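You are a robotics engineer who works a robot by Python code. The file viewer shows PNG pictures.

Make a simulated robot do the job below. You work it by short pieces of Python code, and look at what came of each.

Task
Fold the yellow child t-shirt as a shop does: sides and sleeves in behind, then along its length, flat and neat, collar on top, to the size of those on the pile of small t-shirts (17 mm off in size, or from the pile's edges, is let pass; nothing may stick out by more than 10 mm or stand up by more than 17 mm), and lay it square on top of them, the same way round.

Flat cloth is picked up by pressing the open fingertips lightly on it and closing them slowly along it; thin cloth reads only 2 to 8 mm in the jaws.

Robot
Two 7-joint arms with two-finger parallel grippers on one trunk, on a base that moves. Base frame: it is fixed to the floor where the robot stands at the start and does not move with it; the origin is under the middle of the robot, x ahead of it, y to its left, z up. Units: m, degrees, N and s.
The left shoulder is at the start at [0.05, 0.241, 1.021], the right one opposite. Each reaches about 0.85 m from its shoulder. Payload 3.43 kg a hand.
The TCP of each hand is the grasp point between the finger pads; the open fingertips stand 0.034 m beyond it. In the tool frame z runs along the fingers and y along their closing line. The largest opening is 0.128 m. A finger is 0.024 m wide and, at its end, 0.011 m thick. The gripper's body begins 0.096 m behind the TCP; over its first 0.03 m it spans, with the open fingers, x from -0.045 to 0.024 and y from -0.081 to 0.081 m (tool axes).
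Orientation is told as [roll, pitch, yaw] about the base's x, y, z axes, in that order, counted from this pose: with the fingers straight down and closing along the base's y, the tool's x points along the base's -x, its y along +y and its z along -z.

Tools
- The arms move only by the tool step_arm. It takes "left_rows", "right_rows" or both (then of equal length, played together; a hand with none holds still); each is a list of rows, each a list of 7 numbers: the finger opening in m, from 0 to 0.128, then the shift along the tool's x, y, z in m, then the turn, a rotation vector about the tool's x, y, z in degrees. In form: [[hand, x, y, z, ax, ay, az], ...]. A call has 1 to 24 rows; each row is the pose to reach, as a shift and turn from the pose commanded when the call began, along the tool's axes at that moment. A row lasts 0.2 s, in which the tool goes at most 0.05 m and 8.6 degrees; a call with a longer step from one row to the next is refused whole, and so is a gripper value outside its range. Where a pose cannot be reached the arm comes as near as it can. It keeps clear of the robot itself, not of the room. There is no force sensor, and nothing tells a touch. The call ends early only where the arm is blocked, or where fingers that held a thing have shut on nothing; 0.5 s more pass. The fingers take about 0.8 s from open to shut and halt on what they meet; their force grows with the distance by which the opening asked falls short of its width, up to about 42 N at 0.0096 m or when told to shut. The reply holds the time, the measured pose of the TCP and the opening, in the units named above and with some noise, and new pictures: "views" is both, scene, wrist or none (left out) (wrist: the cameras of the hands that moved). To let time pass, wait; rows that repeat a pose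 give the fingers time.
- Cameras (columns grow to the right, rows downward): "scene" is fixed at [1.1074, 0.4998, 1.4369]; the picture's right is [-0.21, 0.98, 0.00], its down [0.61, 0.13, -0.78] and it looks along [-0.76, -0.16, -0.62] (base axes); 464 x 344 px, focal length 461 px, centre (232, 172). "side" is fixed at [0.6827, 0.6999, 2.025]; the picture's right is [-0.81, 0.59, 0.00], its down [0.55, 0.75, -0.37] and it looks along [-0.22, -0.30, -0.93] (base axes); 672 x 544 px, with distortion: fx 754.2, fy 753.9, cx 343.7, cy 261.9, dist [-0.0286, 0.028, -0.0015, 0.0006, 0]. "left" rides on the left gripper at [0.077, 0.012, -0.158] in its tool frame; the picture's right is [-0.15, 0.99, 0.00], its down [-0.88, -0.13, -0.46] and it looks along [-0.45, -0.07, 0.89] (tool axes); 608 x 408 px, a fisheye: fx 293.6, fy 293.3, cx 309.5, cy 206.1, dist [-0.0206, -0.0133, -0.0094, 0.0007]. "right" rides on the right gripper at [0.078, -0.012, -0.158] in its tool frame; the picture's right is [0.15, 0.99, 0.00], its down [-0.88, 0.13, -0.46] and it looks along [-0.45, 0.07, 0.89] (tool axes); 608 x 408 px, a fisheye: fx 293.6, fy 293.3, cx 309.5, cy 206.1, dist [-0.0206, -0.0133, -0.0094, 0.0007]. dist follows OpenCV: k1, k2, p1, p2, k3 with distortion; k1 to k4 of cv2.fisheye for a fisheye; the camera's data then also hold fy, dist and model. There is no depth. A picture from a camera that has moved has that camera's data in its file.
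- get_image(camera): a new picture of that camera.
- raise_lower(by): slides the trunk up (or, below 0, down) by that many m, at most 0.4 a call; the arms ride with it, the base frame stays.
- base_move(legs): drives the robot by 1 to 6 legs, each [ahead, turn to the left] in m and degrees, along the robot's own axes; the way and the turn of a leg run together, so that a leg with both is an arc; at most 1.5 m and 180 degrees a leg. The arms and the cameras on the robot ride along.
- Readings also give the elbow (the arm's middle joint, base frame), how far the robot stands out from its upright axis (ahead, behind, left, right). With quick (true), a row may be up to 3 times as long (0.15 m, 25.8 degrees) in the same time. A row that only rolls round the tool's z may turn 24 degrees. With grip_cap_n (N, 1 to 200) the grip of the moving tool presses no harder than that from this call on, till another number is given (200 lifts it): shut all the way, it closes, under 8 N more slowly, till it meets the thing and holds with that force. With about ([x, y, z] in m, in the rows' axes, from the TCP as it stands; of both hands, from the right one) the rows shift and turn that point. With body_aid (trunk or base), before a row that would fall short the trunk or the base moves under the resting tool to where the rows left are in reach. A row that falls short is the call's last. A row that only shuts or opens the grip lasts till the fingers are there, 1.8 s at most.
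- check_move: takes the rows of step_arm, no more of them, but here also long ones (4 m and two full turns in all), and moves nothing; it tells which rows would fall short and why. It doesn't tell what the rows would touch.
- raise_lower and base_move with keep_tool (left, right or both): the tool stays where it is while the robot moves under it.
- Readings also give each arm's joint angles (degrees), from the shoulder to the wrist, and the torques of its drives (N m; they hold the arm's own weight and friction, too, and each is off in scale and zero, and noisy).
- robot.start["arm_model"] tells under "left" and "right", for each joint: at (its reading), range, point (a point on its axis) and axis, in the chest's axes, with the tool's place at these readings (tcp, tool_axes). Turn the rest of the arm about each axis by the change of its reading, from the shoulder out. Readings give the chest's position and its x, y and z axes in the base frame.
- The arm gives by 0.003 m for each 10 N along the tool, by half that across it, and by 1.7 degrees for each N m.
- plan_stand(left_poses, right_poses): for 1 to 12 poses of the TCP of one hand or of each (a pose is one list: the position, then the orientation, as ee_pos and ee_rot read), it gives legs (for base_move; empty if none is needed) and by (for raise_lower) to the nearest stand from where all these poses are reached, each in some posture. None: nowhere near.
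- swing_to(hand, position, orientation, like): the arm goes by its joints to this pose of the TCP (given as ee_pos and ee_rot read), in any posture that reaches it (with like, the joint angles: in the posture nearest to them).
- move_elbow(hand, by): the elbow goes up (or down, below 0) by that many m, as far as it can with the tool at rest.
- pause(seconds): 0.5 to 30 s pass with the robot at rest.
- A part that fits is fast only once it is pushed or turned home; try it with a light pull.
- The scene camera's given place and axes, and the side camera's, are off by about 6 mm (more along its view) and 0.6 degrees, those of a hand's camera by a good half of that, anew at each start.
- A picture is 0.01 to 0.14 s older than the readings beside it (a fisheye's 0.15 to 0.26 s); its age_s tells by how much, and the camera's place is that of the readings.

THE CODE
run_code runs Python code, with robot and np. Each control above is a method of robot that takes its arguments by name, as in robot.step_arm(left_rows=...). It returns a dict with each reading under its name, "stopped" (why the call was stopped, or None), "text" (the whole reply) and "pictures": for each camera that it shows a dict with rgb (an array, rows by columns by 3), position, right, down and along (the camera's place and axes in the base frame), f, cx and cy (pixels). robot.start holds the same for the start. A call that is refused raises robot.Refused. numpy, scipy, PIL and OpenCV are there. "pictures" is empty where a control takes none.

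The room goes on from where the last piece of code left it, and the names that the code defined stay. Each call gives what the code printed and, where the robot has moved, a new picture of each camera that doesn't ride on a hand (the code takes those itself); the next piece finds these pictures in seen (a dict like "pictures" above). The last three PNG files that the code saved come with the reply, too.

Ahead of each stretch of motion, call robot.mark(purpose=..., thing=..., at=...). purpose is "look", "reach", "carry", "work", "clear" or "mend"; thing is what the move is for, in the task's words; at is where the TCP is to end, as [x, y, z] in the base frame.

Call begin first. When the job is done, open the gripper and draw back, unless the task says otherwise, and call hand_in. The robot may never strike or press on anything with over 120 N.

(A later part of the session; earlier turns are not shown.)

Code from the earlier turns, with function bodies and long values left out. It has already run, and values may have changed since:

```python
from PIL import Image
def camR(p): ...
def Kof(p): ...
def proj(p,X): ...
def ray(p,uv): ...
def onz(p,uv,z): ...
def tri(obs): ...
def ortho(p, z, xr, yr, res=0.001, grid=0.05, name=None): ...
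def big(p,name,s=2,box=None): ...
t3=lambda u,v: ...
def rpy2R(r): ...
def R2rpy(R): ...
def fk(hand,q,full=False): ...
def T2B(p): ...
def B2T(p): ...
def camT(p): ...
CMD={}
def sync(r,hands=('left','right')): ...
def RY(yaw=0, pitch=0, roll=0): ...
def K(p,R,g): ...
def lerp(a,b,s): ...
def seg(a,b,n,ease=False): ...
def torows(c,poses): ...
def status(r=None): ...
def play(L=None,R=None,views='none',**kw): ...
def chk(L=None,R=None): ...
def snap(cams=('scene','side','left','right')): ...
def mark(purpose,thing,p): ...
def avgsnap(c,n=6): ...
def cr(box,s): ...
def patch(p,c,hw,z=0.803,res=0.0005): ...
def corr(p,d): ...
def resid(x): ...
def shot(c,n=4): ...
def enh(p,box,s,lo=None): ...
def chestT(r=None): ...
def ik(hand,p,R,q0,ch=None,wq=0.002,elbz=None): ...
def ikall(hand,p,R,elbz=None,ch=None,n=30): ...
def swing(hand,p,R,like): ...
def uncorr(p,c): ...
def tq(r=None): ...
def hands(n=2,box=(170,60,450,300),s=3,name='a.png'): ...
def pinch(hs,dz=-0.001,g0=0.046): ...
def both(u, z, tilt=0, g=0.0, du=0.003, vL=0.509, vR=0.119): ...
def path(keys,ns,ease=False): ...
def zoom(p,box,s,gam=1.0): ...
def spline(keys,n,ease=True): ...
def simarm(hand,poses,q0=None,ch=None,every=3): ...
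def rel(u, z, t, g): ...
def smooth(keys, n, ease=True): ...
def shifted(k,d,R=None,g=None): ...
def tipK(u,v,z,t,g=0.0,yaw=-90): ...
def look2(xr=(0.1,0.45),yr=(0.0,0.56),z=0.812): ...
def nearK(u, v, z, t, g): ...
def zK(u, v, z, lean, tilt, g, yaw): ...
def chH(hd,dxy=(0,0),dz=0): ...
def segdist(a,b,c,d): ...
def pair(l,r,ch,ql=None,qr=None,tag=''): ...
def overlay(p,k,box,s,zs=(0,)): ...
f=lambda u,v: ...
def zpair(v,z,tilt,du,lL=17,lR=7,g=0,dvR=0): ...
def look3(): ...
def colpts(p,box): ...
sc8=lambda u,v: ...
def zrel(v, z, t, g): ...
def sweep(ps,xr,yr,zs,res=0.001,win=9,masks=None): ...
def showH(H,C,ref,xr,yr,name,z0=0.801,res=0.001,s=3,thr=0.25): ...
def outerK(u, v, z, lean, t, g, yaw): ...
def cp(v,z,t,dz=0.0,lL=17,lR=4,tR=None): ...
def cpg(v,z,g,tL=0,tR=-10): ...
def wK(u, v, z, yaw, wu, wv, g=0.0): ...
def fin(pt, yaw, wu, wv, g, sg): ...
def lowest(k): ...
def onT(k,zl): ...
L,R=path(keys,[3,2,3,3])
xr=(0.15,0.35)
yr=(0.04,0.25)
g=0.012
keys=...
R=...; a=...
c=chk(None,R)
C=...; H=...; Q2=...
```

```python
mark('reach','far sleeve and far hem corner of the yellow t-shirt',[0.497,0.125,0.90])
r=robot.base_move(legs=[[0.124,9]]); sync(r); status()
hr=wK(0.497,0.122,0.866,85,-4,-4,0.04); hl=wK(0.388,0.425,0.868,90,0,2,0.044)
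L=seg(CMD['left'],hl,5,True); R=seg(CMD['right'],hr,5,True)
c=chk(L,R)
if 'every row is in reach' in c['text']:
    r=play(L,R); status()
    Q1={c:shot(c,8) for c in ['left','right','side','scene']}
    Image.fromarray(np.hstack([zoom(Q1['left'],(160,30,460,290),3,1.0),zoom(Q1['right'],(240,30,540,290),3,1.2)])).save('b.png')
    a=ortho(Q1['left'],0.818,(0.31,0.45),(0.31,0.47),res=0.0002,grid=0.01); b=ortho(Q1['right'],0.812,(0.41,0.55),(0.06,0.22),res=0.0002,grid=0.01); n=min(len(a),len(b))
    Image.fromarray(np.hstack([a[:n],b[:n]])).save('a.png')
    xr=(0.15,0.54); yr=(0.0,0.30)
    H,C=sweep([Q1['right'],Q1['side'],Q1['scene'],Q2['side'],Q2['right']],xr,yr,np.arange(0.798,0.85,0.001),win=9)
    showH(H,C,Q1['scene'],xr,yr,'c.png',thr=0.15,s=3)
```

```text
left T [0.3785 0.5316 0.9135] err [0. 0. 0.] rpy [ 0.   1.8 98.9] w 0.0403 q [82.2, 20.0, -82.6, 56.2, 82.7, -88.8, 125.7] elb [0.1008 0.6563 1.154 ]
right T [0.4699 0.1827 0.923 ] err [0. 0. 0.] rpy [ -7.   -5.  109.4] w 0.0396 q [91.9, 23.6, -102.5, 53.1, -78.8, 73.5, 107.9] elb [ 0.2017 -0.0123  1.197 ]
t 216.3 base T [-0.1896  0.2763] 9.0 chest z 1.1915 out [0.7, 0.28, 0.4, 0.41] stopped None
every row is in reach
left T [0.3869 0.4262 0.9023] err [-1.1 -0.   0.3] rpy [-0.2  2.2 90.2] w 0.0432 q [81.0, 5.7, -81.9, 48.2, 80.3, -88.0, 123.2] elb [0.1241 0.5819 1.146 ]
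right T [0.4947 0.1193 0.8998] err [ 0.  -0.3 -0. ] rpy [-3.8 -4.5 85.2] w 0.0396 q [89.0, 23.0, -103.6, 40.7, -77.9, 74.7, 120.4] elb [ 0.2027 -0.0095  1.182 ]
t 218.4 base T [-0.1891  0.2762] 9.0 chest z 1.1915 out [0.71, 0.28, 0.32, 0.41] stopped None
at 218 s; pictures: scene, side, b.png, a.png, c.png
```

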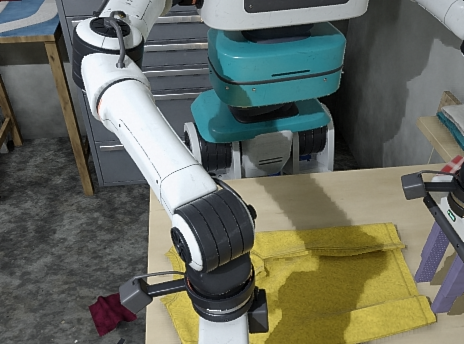

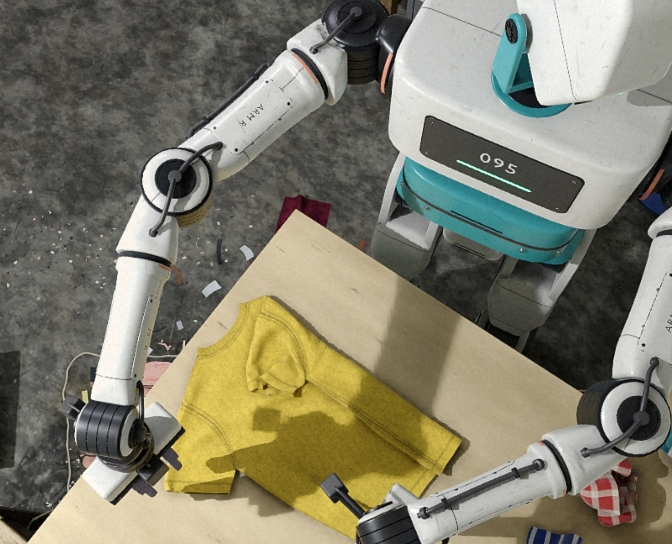

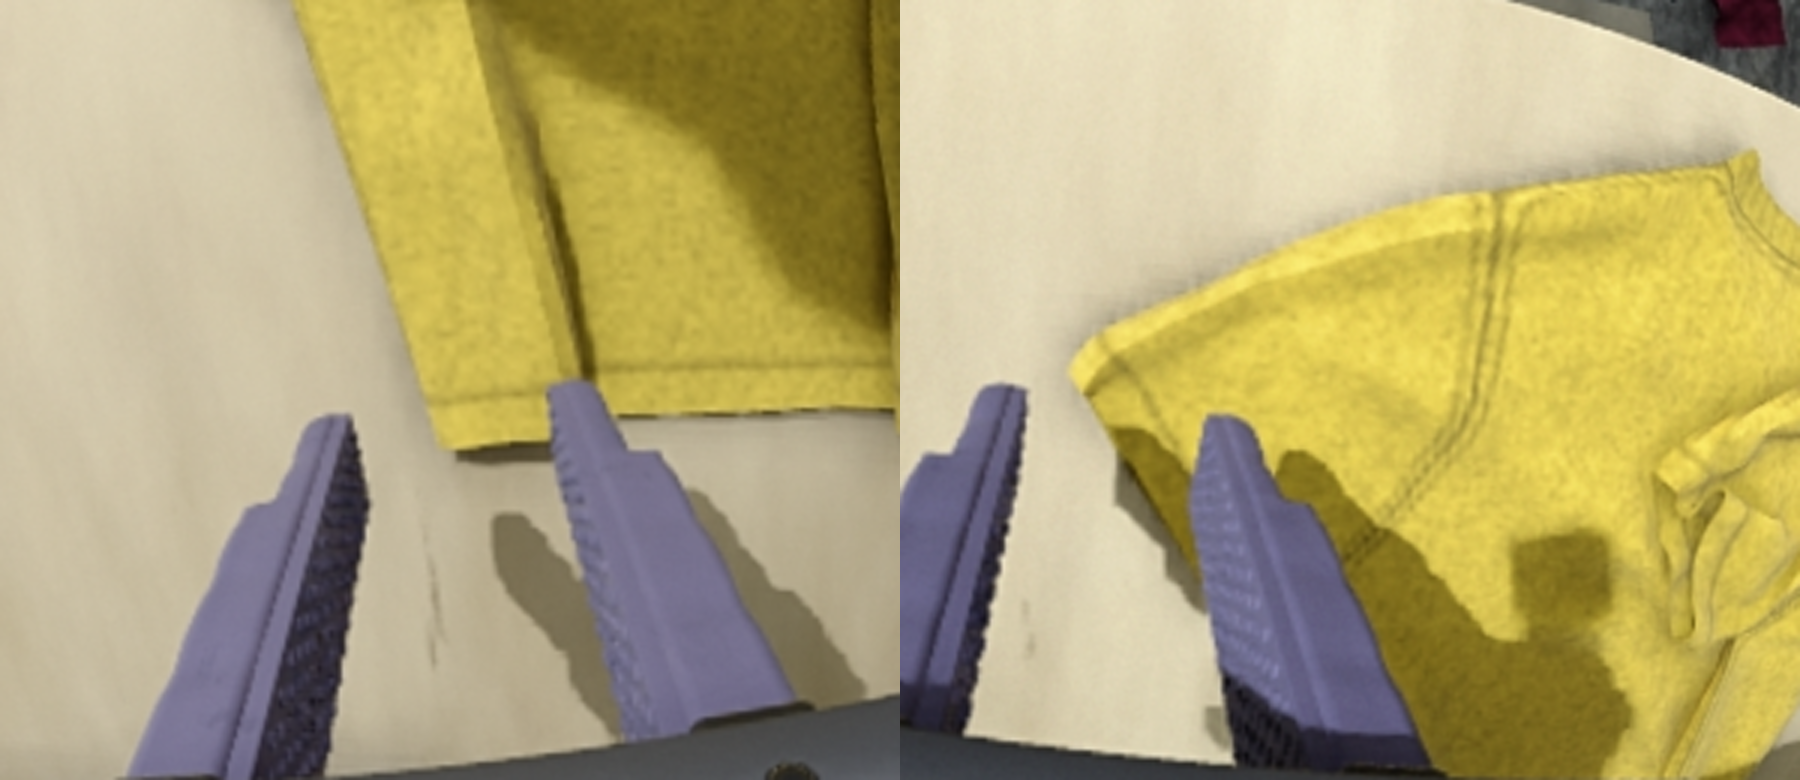

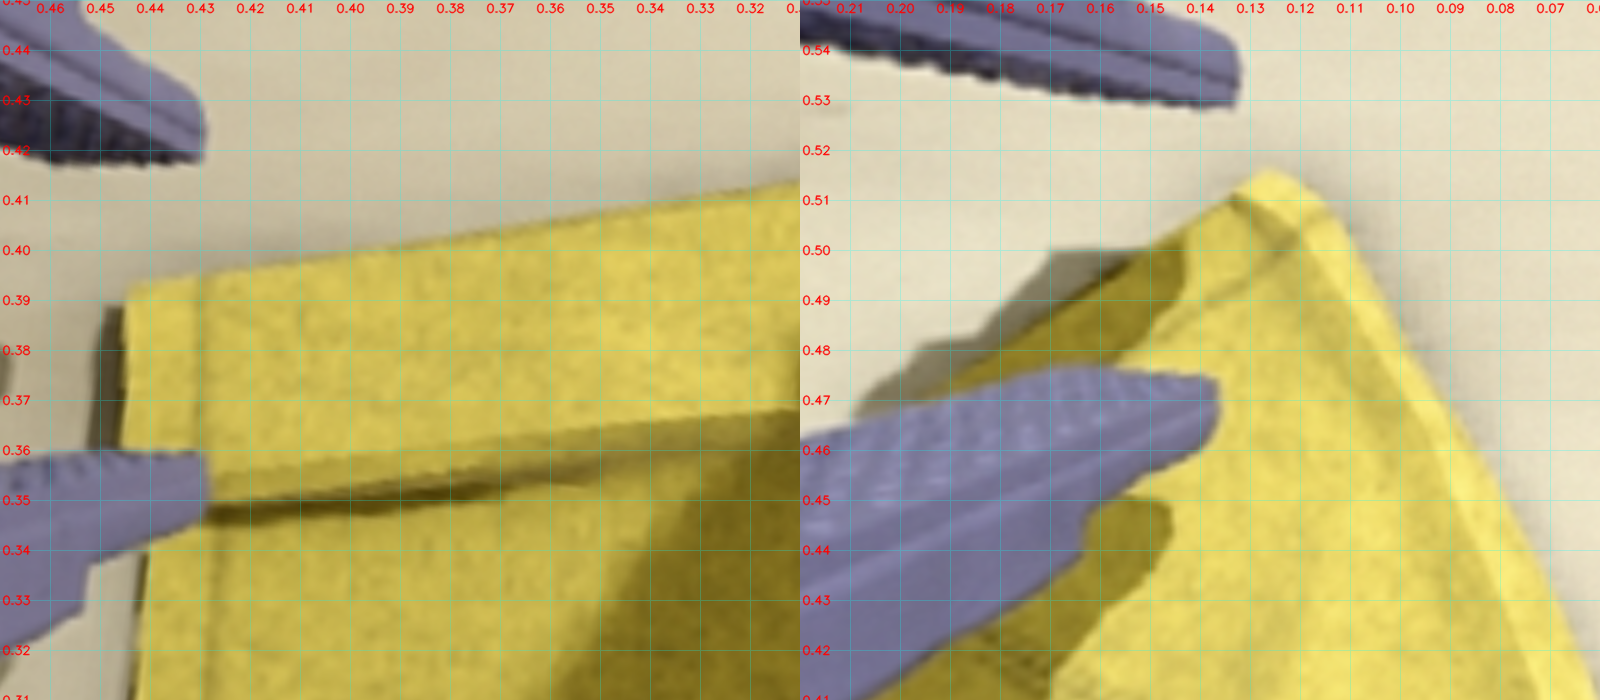

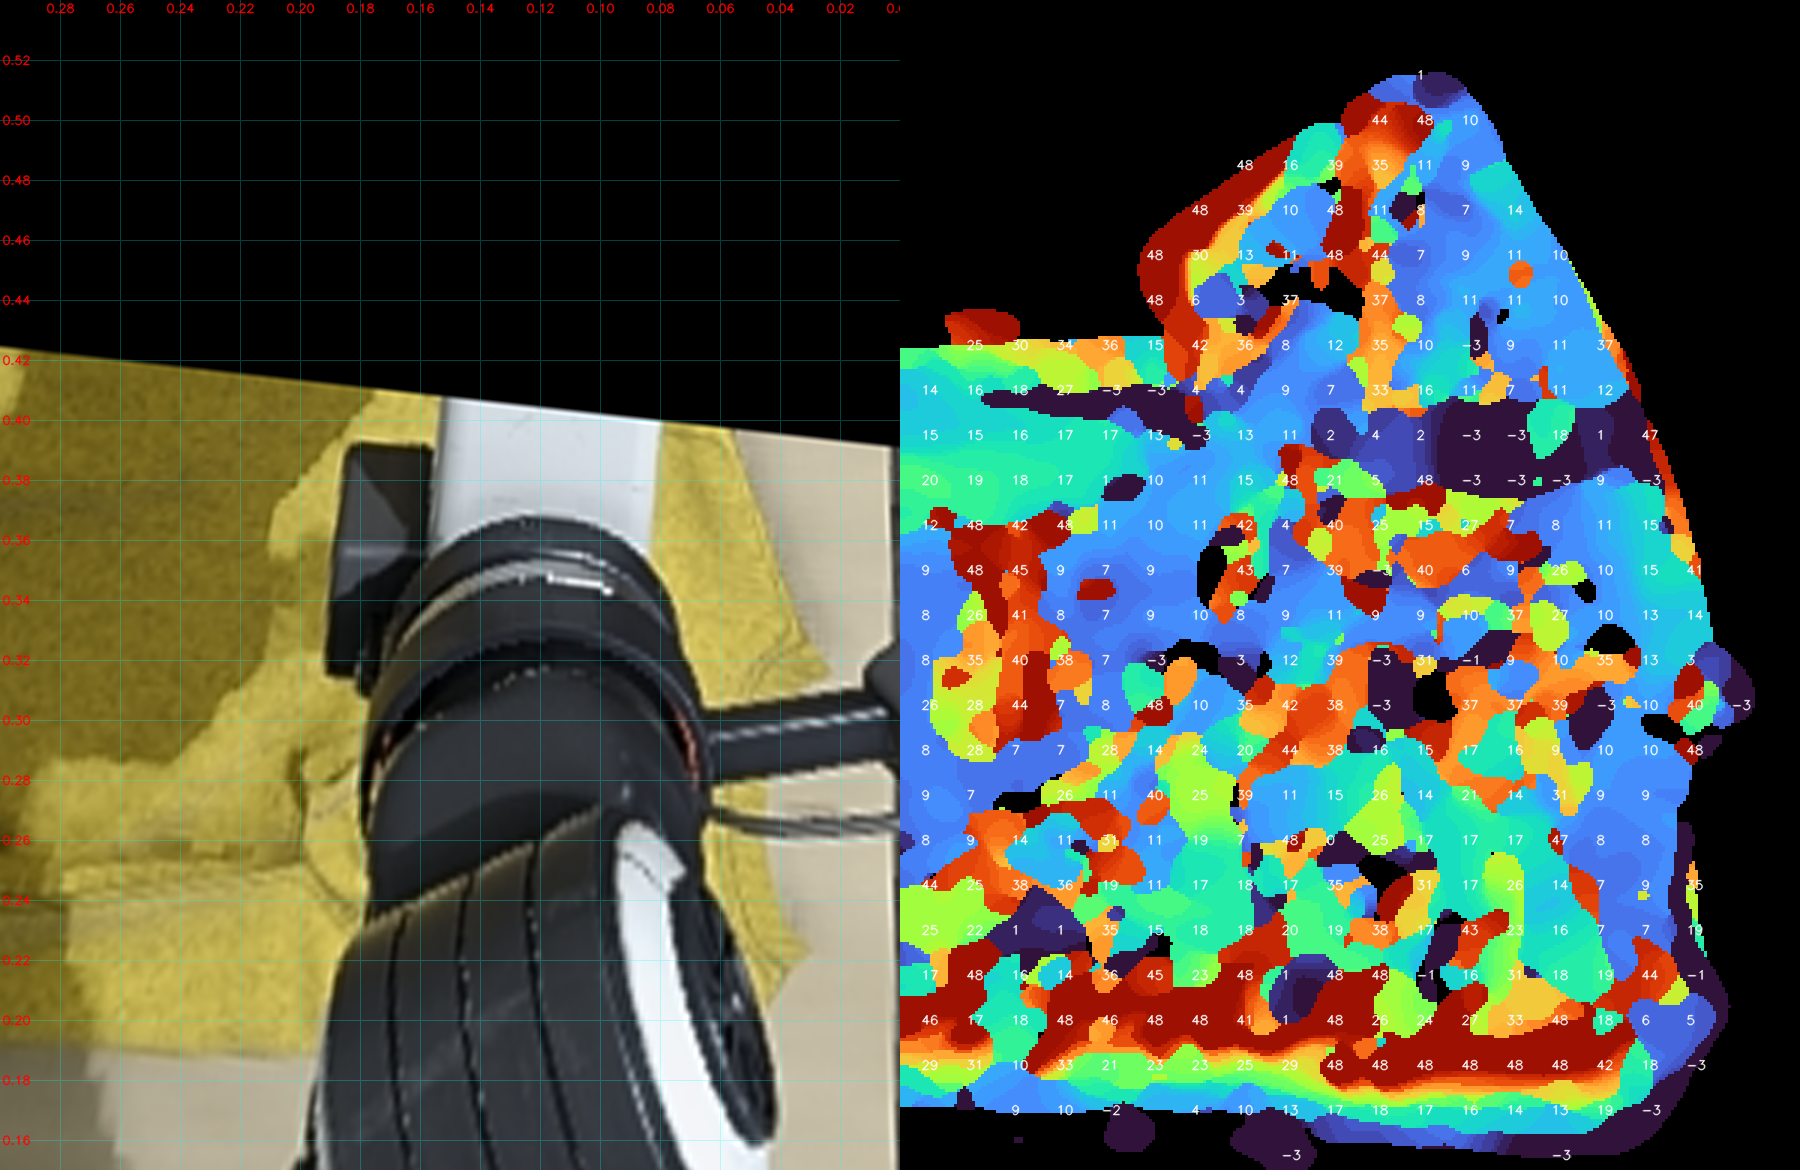

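```python
Image.fromarray(np.hstack([zoom(Q1['side'],(225,320,325,410),9,1.3),zoom(Q1['right'],(460,140,560,260),9,1.5)[:810]])).save('b.png')
xr=(0.31,0.43); yr=(0.33,0.47)
H,C=sweep([Q1['left'],Q1['scene'],Q2['left'],Q2['scene']],xr,yr,np.arange(0.798,0.84,0.001),win=9)
showH(H,C,Q1['scene'],xr,yr,'c.png',thr=0.15,s=6)
```

```text
at 218 s; pictures: b.png, c.png
```

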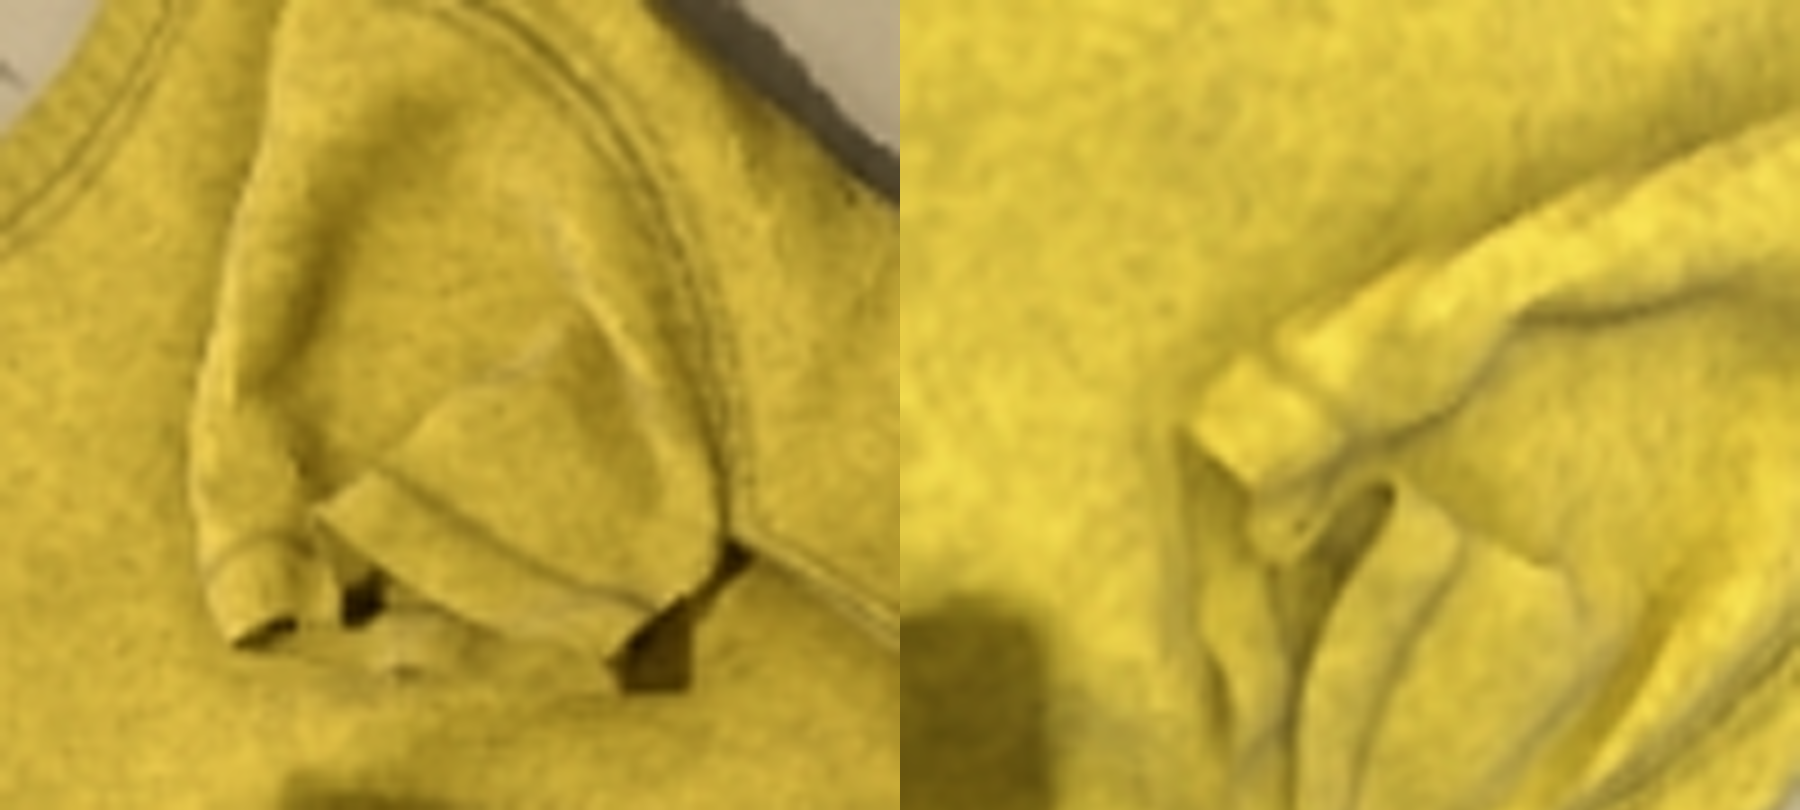

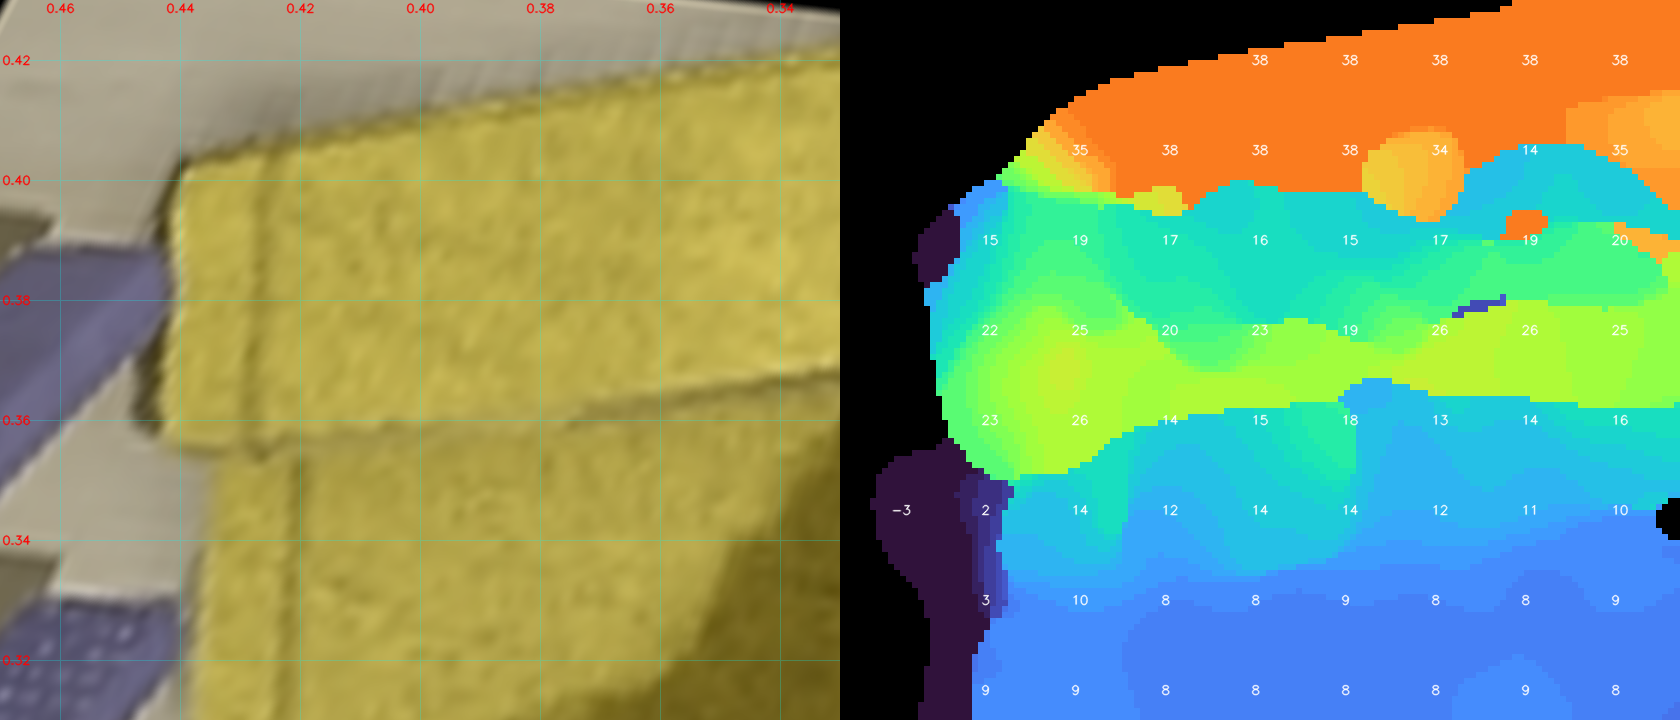

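```python
S6=np.linspace(0,1,6)[1:]
l0=fin((0.404,0.425,0.806),90,4,2,0.033,-1)
ls=[fin((0.404-0.021*s,0.425,0.806+0.005*s*s),90,4,2,0.033*(1-s),-1) for s in S6]
r0=onT(fin((0.523,0.126,0.805),85,-1,-3,0.034,-1),0.8025)
rs=[onT(fin((0.523-0.026*s,0.126,0.805),85,-1,-3,0.034*(1-s),-1),0.8025) for s in S6]
L=seg(CMD['left'],l0,4,True)+ls+[ls[-1]]*2; R=seg(CMD['right'],r0,4,True)+rs+[rs[-1]]*2
L2=seg(L[-1],wK(0.398,0.428,0.848,90,0,2),3,True); R2=seg(R[-1],wK(0.485,0.125,0.848,86,-2,-4),3,True)
c=chk(L+L2,R+R2)
if 'every row is in reach' in c['text']:
    mark('reach','far sleeve and far hem corner of the yellow t-shirt',R[-1]['p'])
    r=play(L+L2,R+R2); status()
    Q2={c:shot(c,4) for c in ['left','right','side','scene']}
    Image.fromarray(np.hstack([zoom(Q2['left'],(160,30,460,290),3,1.0),zoom(Q2['right'],(200,30,500,290),3,1.2)])).save('b.png')
    big(Q2['scene'],'c.png',4,(140,150,464,344))
```

```text
right hand would fall short: row 4, 5, 6 (row 4: joint 4 at its end (1 is at the shoulder); short by 0.013 m and 1.0 degrees; another posture of the arm reaches the last pose; with body_aid the robot looks for a place from which the rows are in reach)
at 218 s; pictures: scene, side
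```

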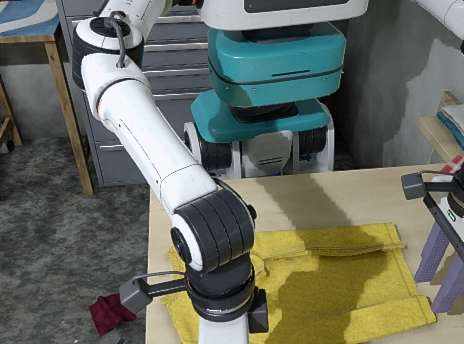

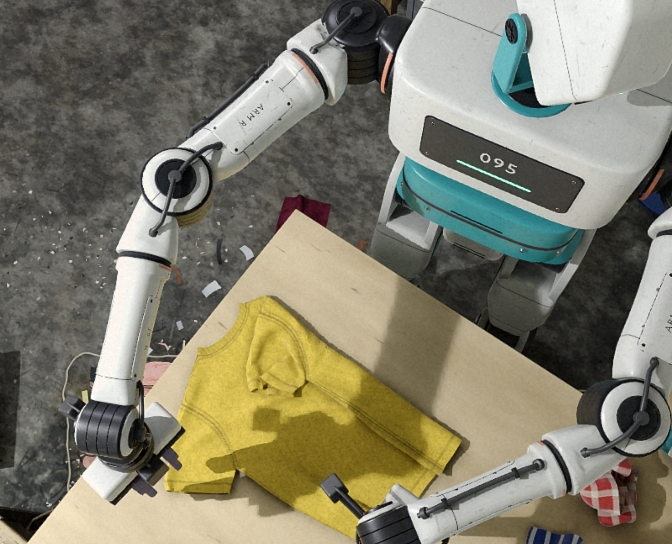

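```python
r0=onT(fin((0.522,0.126,0.805),85,-5.5,-3,0.033,-1),0.803)
rs=[onT(fin((0.522-0.025*s,0.126,0.805),85,-5.5+2*s,-3,0.033*(1-s),-1),0.8025) for s in S6]
R=seg(CMD['right'],r0,4,True)+rs+[rs[-1]]*2
R2=seg(R[-1],wK(0.485,0.125,0.848,86,-3,-4),3,True)
c=chk(L+L2,R+R2)
if 'every row is in reach' in c['text']:
    mark('reach','far sleeve and far hem corner of the yellow t-shirt',R[-1]['p'])
    r=play(L+L2,R+R2); status()
    Q2={c:shot(c,4) for c in ['left','right','side','scene']}
    Image.fromarray(np.hstack([zoom(Q2['left'],(160,30,460,290),3,1.0),zoom(Q2['right'],(200,30,500,290),3,1.2)])).save('b.png')
    big(Q2['scene'],'c.png',4,(140,150,464,344))
```

```text
every row is in reach
left T [0.3975 0.4293 0.8827] err [-0.5  0.1  0.7] rpy [ 0.   2.1 90. ] w 0.0017 q [80.2, 2.6, -83.6, 40.6, 81.0, -85.4, 118.8] elb [0.1259 0.5655 1.141 ]
right T [0.4835 0.1227 0.8818] err [ 0.2  0.  -0.1] rpy [-2.8 -4.3 86. ] w 0.0013 q [87.5, 24.0, -103.6, 43.6, -78.6, 73.7, 121.5] elb [ 0.2011 -0.0142  1.175 ]
t 221.7 base T [-0.1892  0.2762] 9.0 chest z 1.1917 out [0.7, 0.28, 0.3, 0.41] stopped None
at 222 s; pictures: scene, side, b.png, c.png
```

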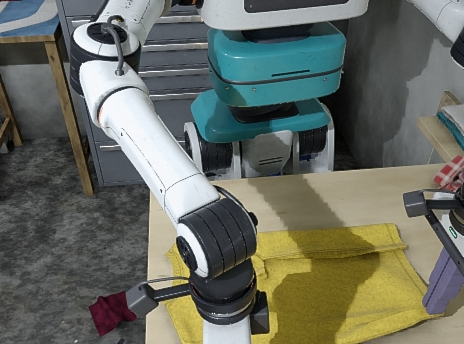

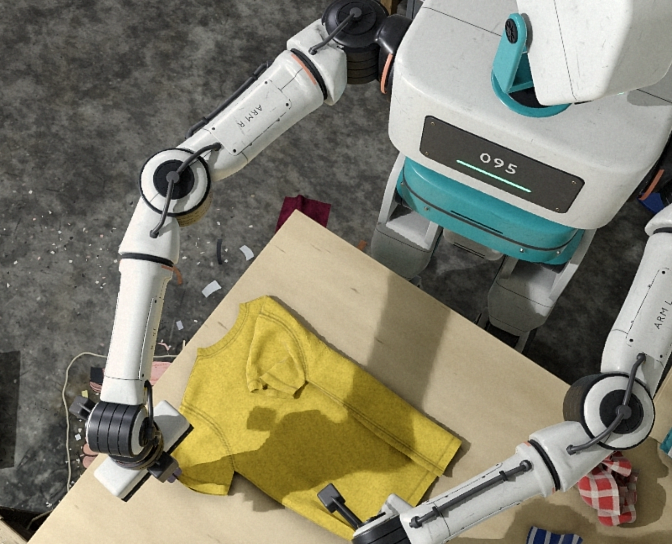

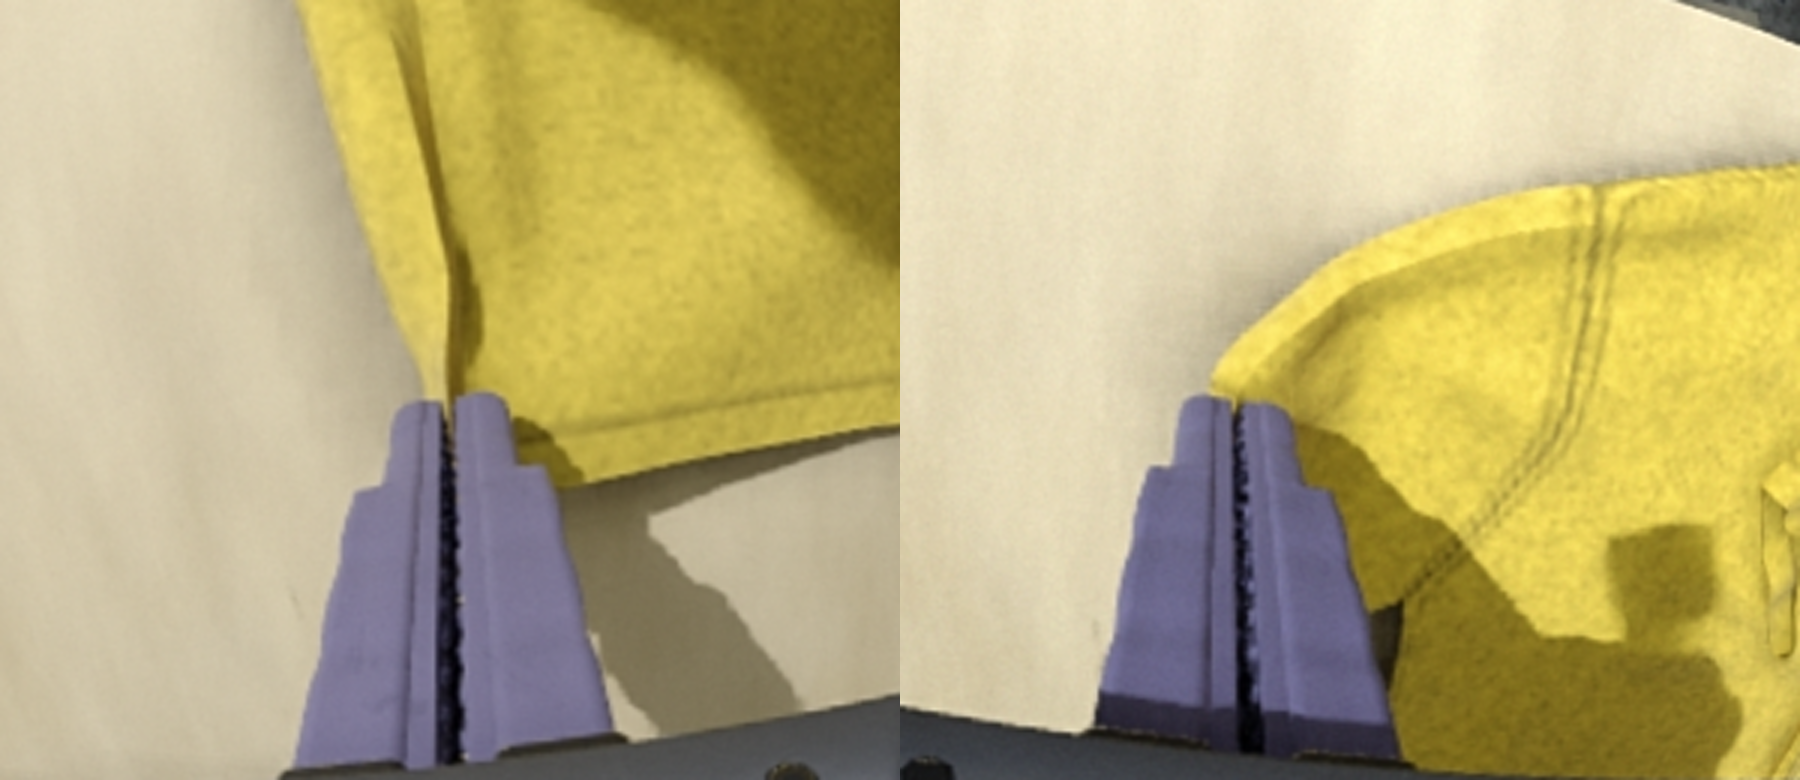

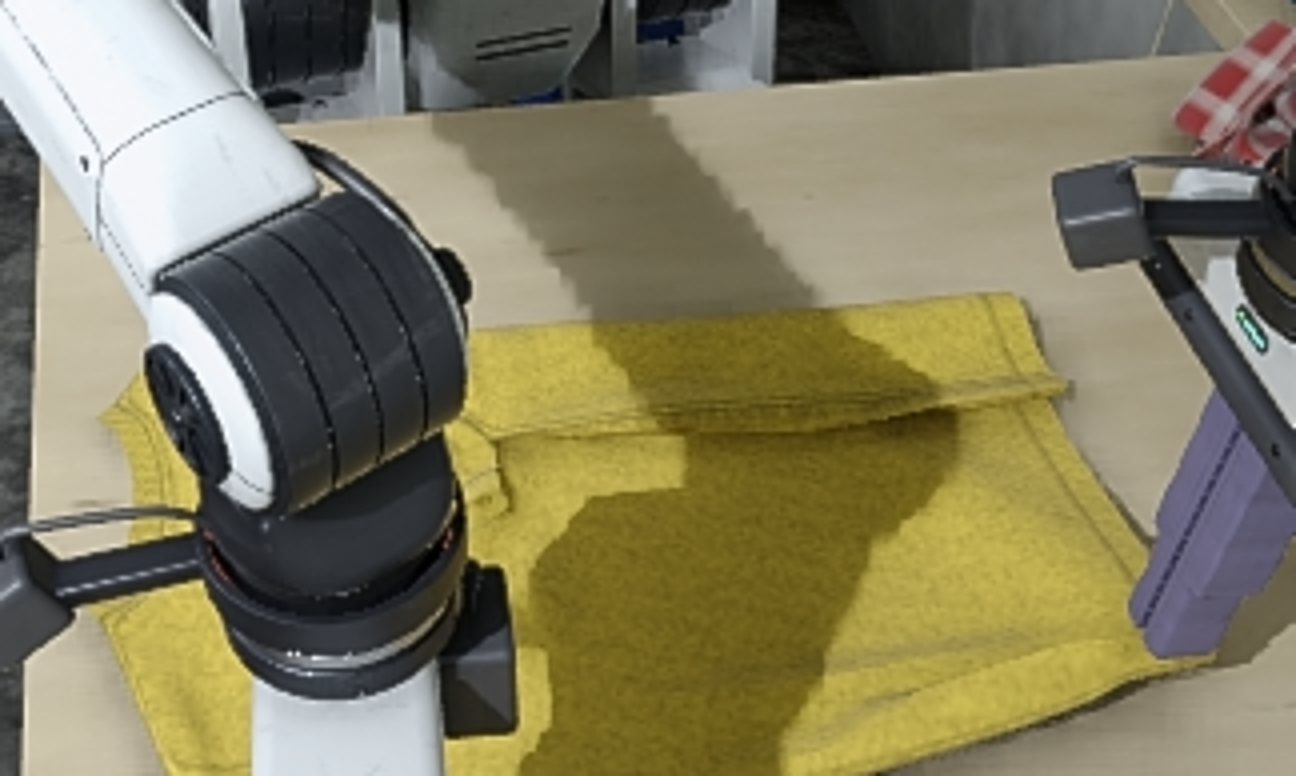

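```python
keys=[(wK(0.386,0.431,0.850,90,-2,2),wK(0.42,0.127,0.893,88,-5,-5)),(wK(0.368,0.432,0.855,90,-8,2),wK(0.358,0.130,0.940,92,-10,-6)),
      (wK(0.346,0.432,0.839,90,-18,2),wK(0.297,0.133,0.892,97,-20,-6)),(wK(0.329,0.432,0.826,90,-28,2),wK(0.246,0.135,0.848,100,-30,-5))]
L,R=path(keys,[3,3,3,3])
c=chk(L,R)
if 'every row is in reach' in c['text']:
    mark('work','far side of the yellow t-shirt',R[-1]['p'])
    r=play(L,R); status()
    Q2={c:shot(c,4) for c in ['left','right','side','scene']}
    Image.fromarray(np.hstack([zoom(Q2['left'],(100,0,500,290),2.3,1.0),zoom(Q2['right'],(100,0,500,290),2.3,1.2)])).save('b.png')
    ortho(Q2['side'],0.812,(0.12,0.43),(-0.01,0.50),res=0.0004,grid=0.02,name='a.png')
    ortho(Q2['scene'],0.812,(0.12,0.43),(-0.01,0.50),res=0.0004,grid=0.02,name='c.png')
```

```text
every row is in reach
left T [0.3127 0.4333 0.8565] err [-0.3  0.2  0.5] rpy [-27.8   2.   89.7] w 0.0017 q [73.1, 30.5, -92.9, 103.5, 47.1, -70.2, 162.1] elb [0.0627 0.703  1.1109]
right T [0.2296 0.1318 0.8779] err [ 0.6 -0.3  0.6] rpy [-30.4   0.1  99.9] w 0.0013 q [61.4, 60.4, -87.7, 139.2, -146.6, 80.9, 172.0] elb [ 0.0858 -0.1863  1.111 ]
t 224.7 base T [-0.1891  0.2762] 9.0 chest z 1.1925 out [0.55, 0.28, 0.44, 0.56] stopped None
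at 225 s; pictures: scene, side, b.png, a.png, c.png
```

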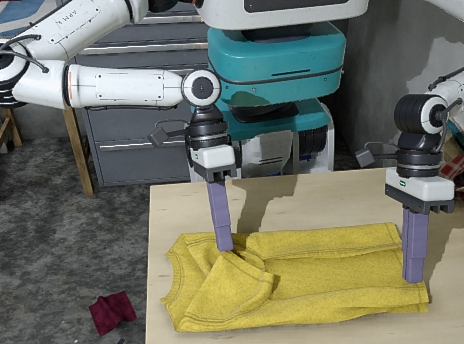

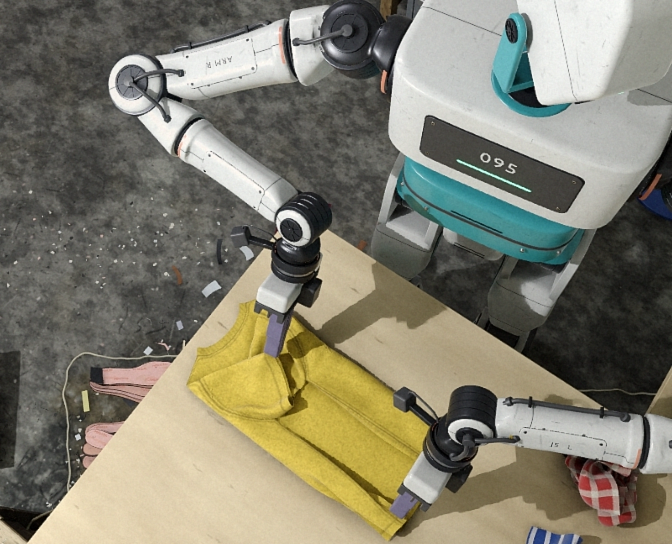

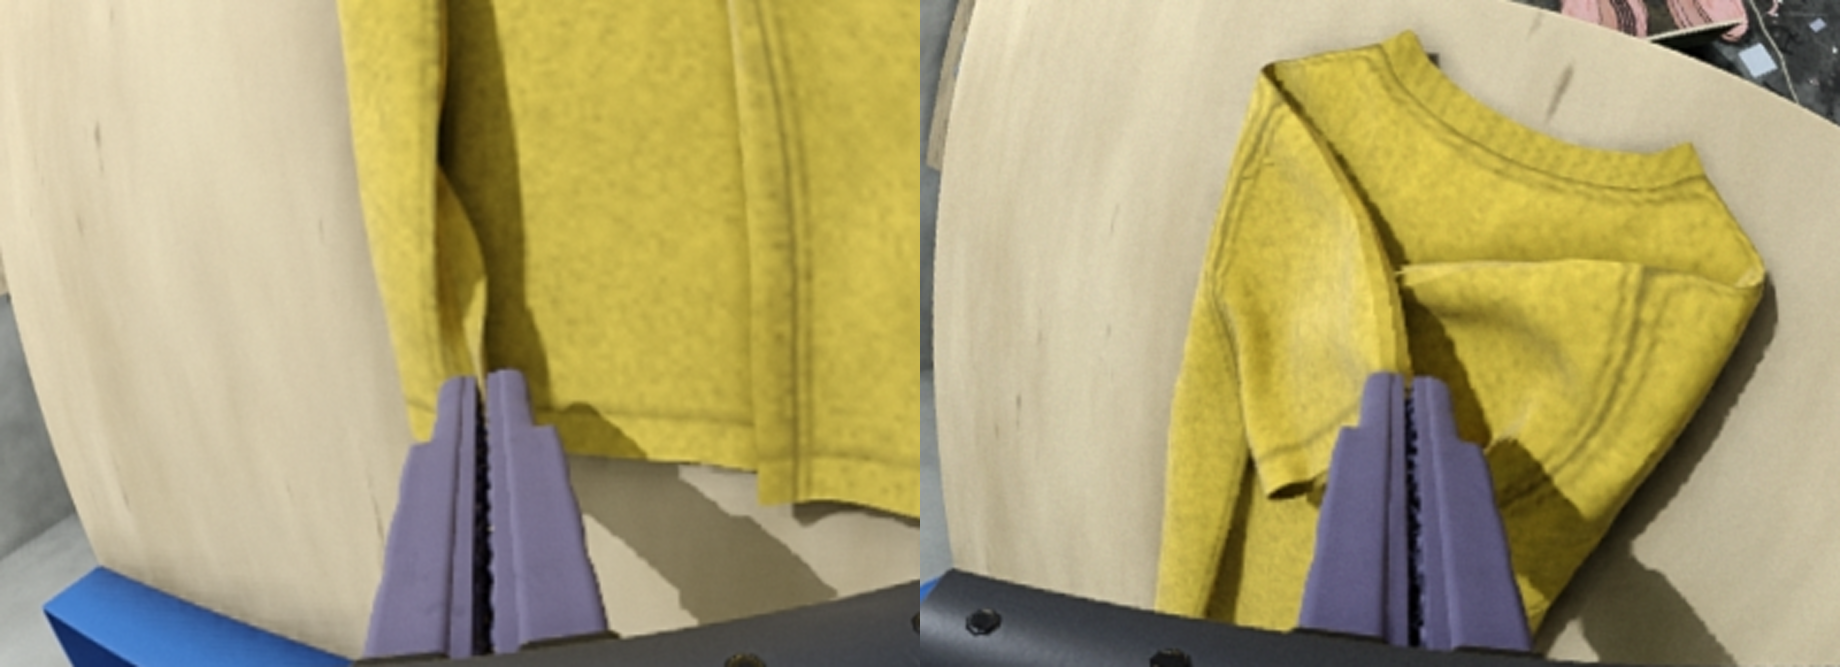

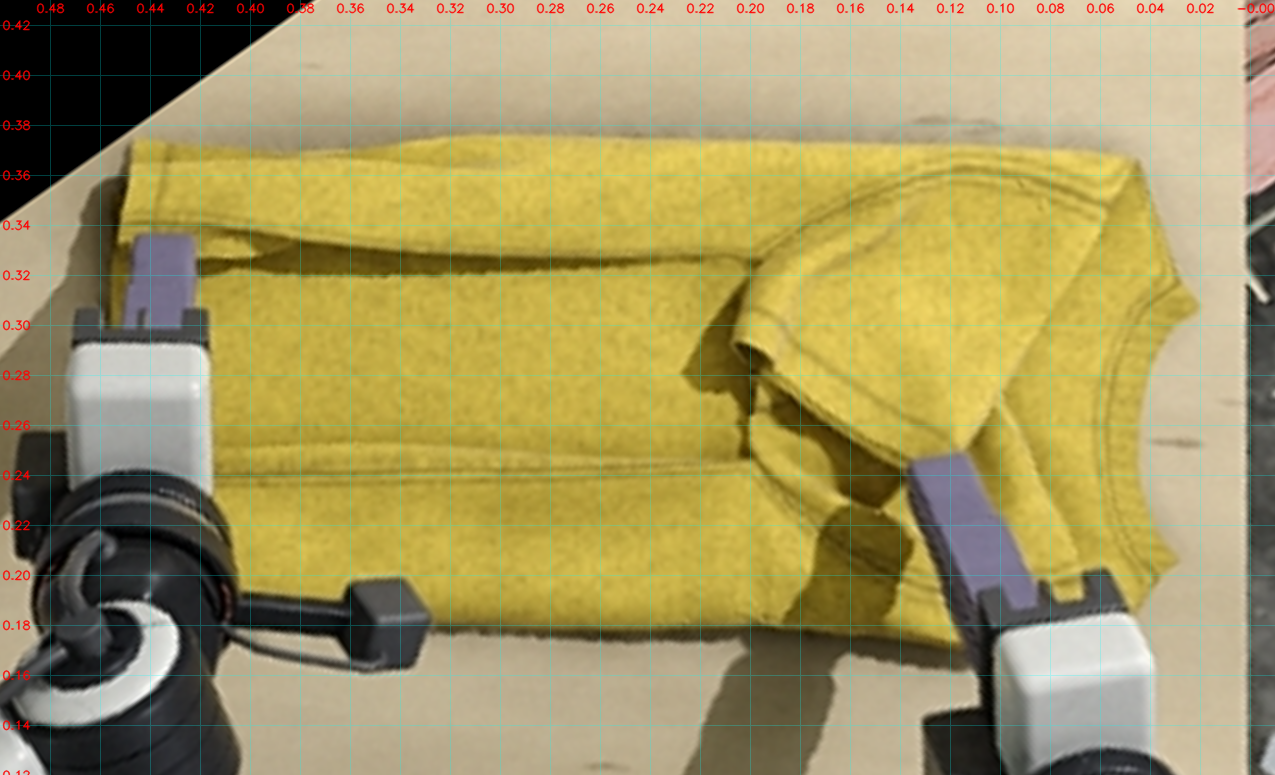

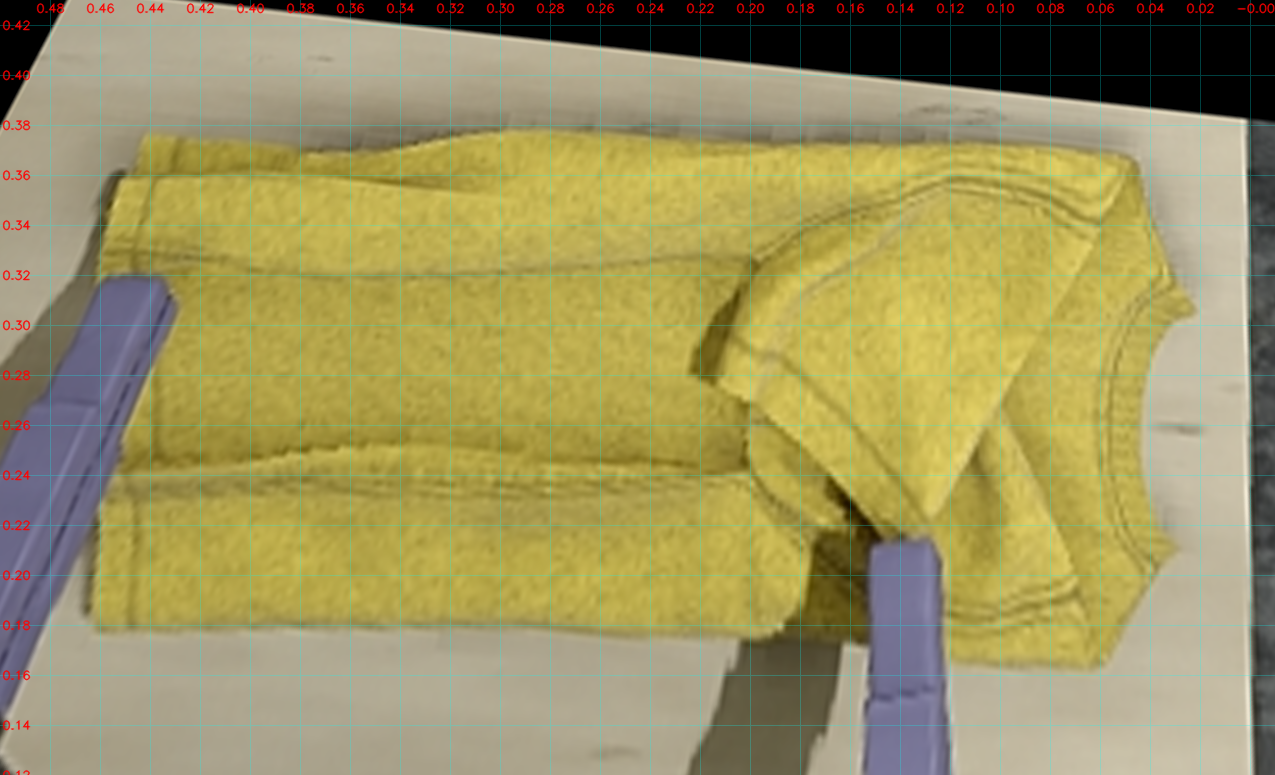

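```python
keys=[(wK(0.297,0.433,0.823,88,-28,2),wK(0.222,0.137,0.840,104,-24,-5))]
L,R=path(keys,[4],True)
c=chk(L,R)
if 'every row is in reach' in c['text']:
    mark('work','far side of the yellow t-shirt',R[-1]['p'])
    r=play(L,R); status()
    Q2={c:shot(c,4) for c in ['left','right','side','scene']}
    Image.fromarray(np.hstack([zoom(Q2['left'],(100,0,500,290),2.3,1.0),zoom(Q2['right'],(100,0,500,290),2.3,1.2)])).save('b.png')
    ortho(Q2['side'],0.812,(0.12,0.43),(-0.01,0.50),res=0.0004,grid=0.02,name='a.png')
    ortho(Q2['scene'],0.812,(0.12,0.43),(-0.01,0.50),res=0.0004,grid=0.02,name='c.png')
```

```text
every row is in reach
left T [0.28   0.4346 0.8537] err [-1.   0.4  0.7] rpy [-27.9   1.   87.6] w 0.0017 q [67.7, 33.5, -88.9, 110.8, 42.6, -75.0, 161.1] elb [0.0447 0.7154 1.09  ]
right T [0.2079 0.134  0.871 ] err [-0.2 -0.1  0.1] rpy [-24.6   0.9 103.7] w 0.0013 q [62.5, 60.0, -87.8, 139.6, -139.7, 81.5, 167.7] elb [ 0.0886 -0.1841  1.113 ]
t 226.1 base T [-0.1891  0.2763] 9.0 chest z 1.1915 out [0.52, 0.28, 0.45, 0.56] stopped None
at 226 s; pictures: scene, side, b.png, a.png, c.png
```

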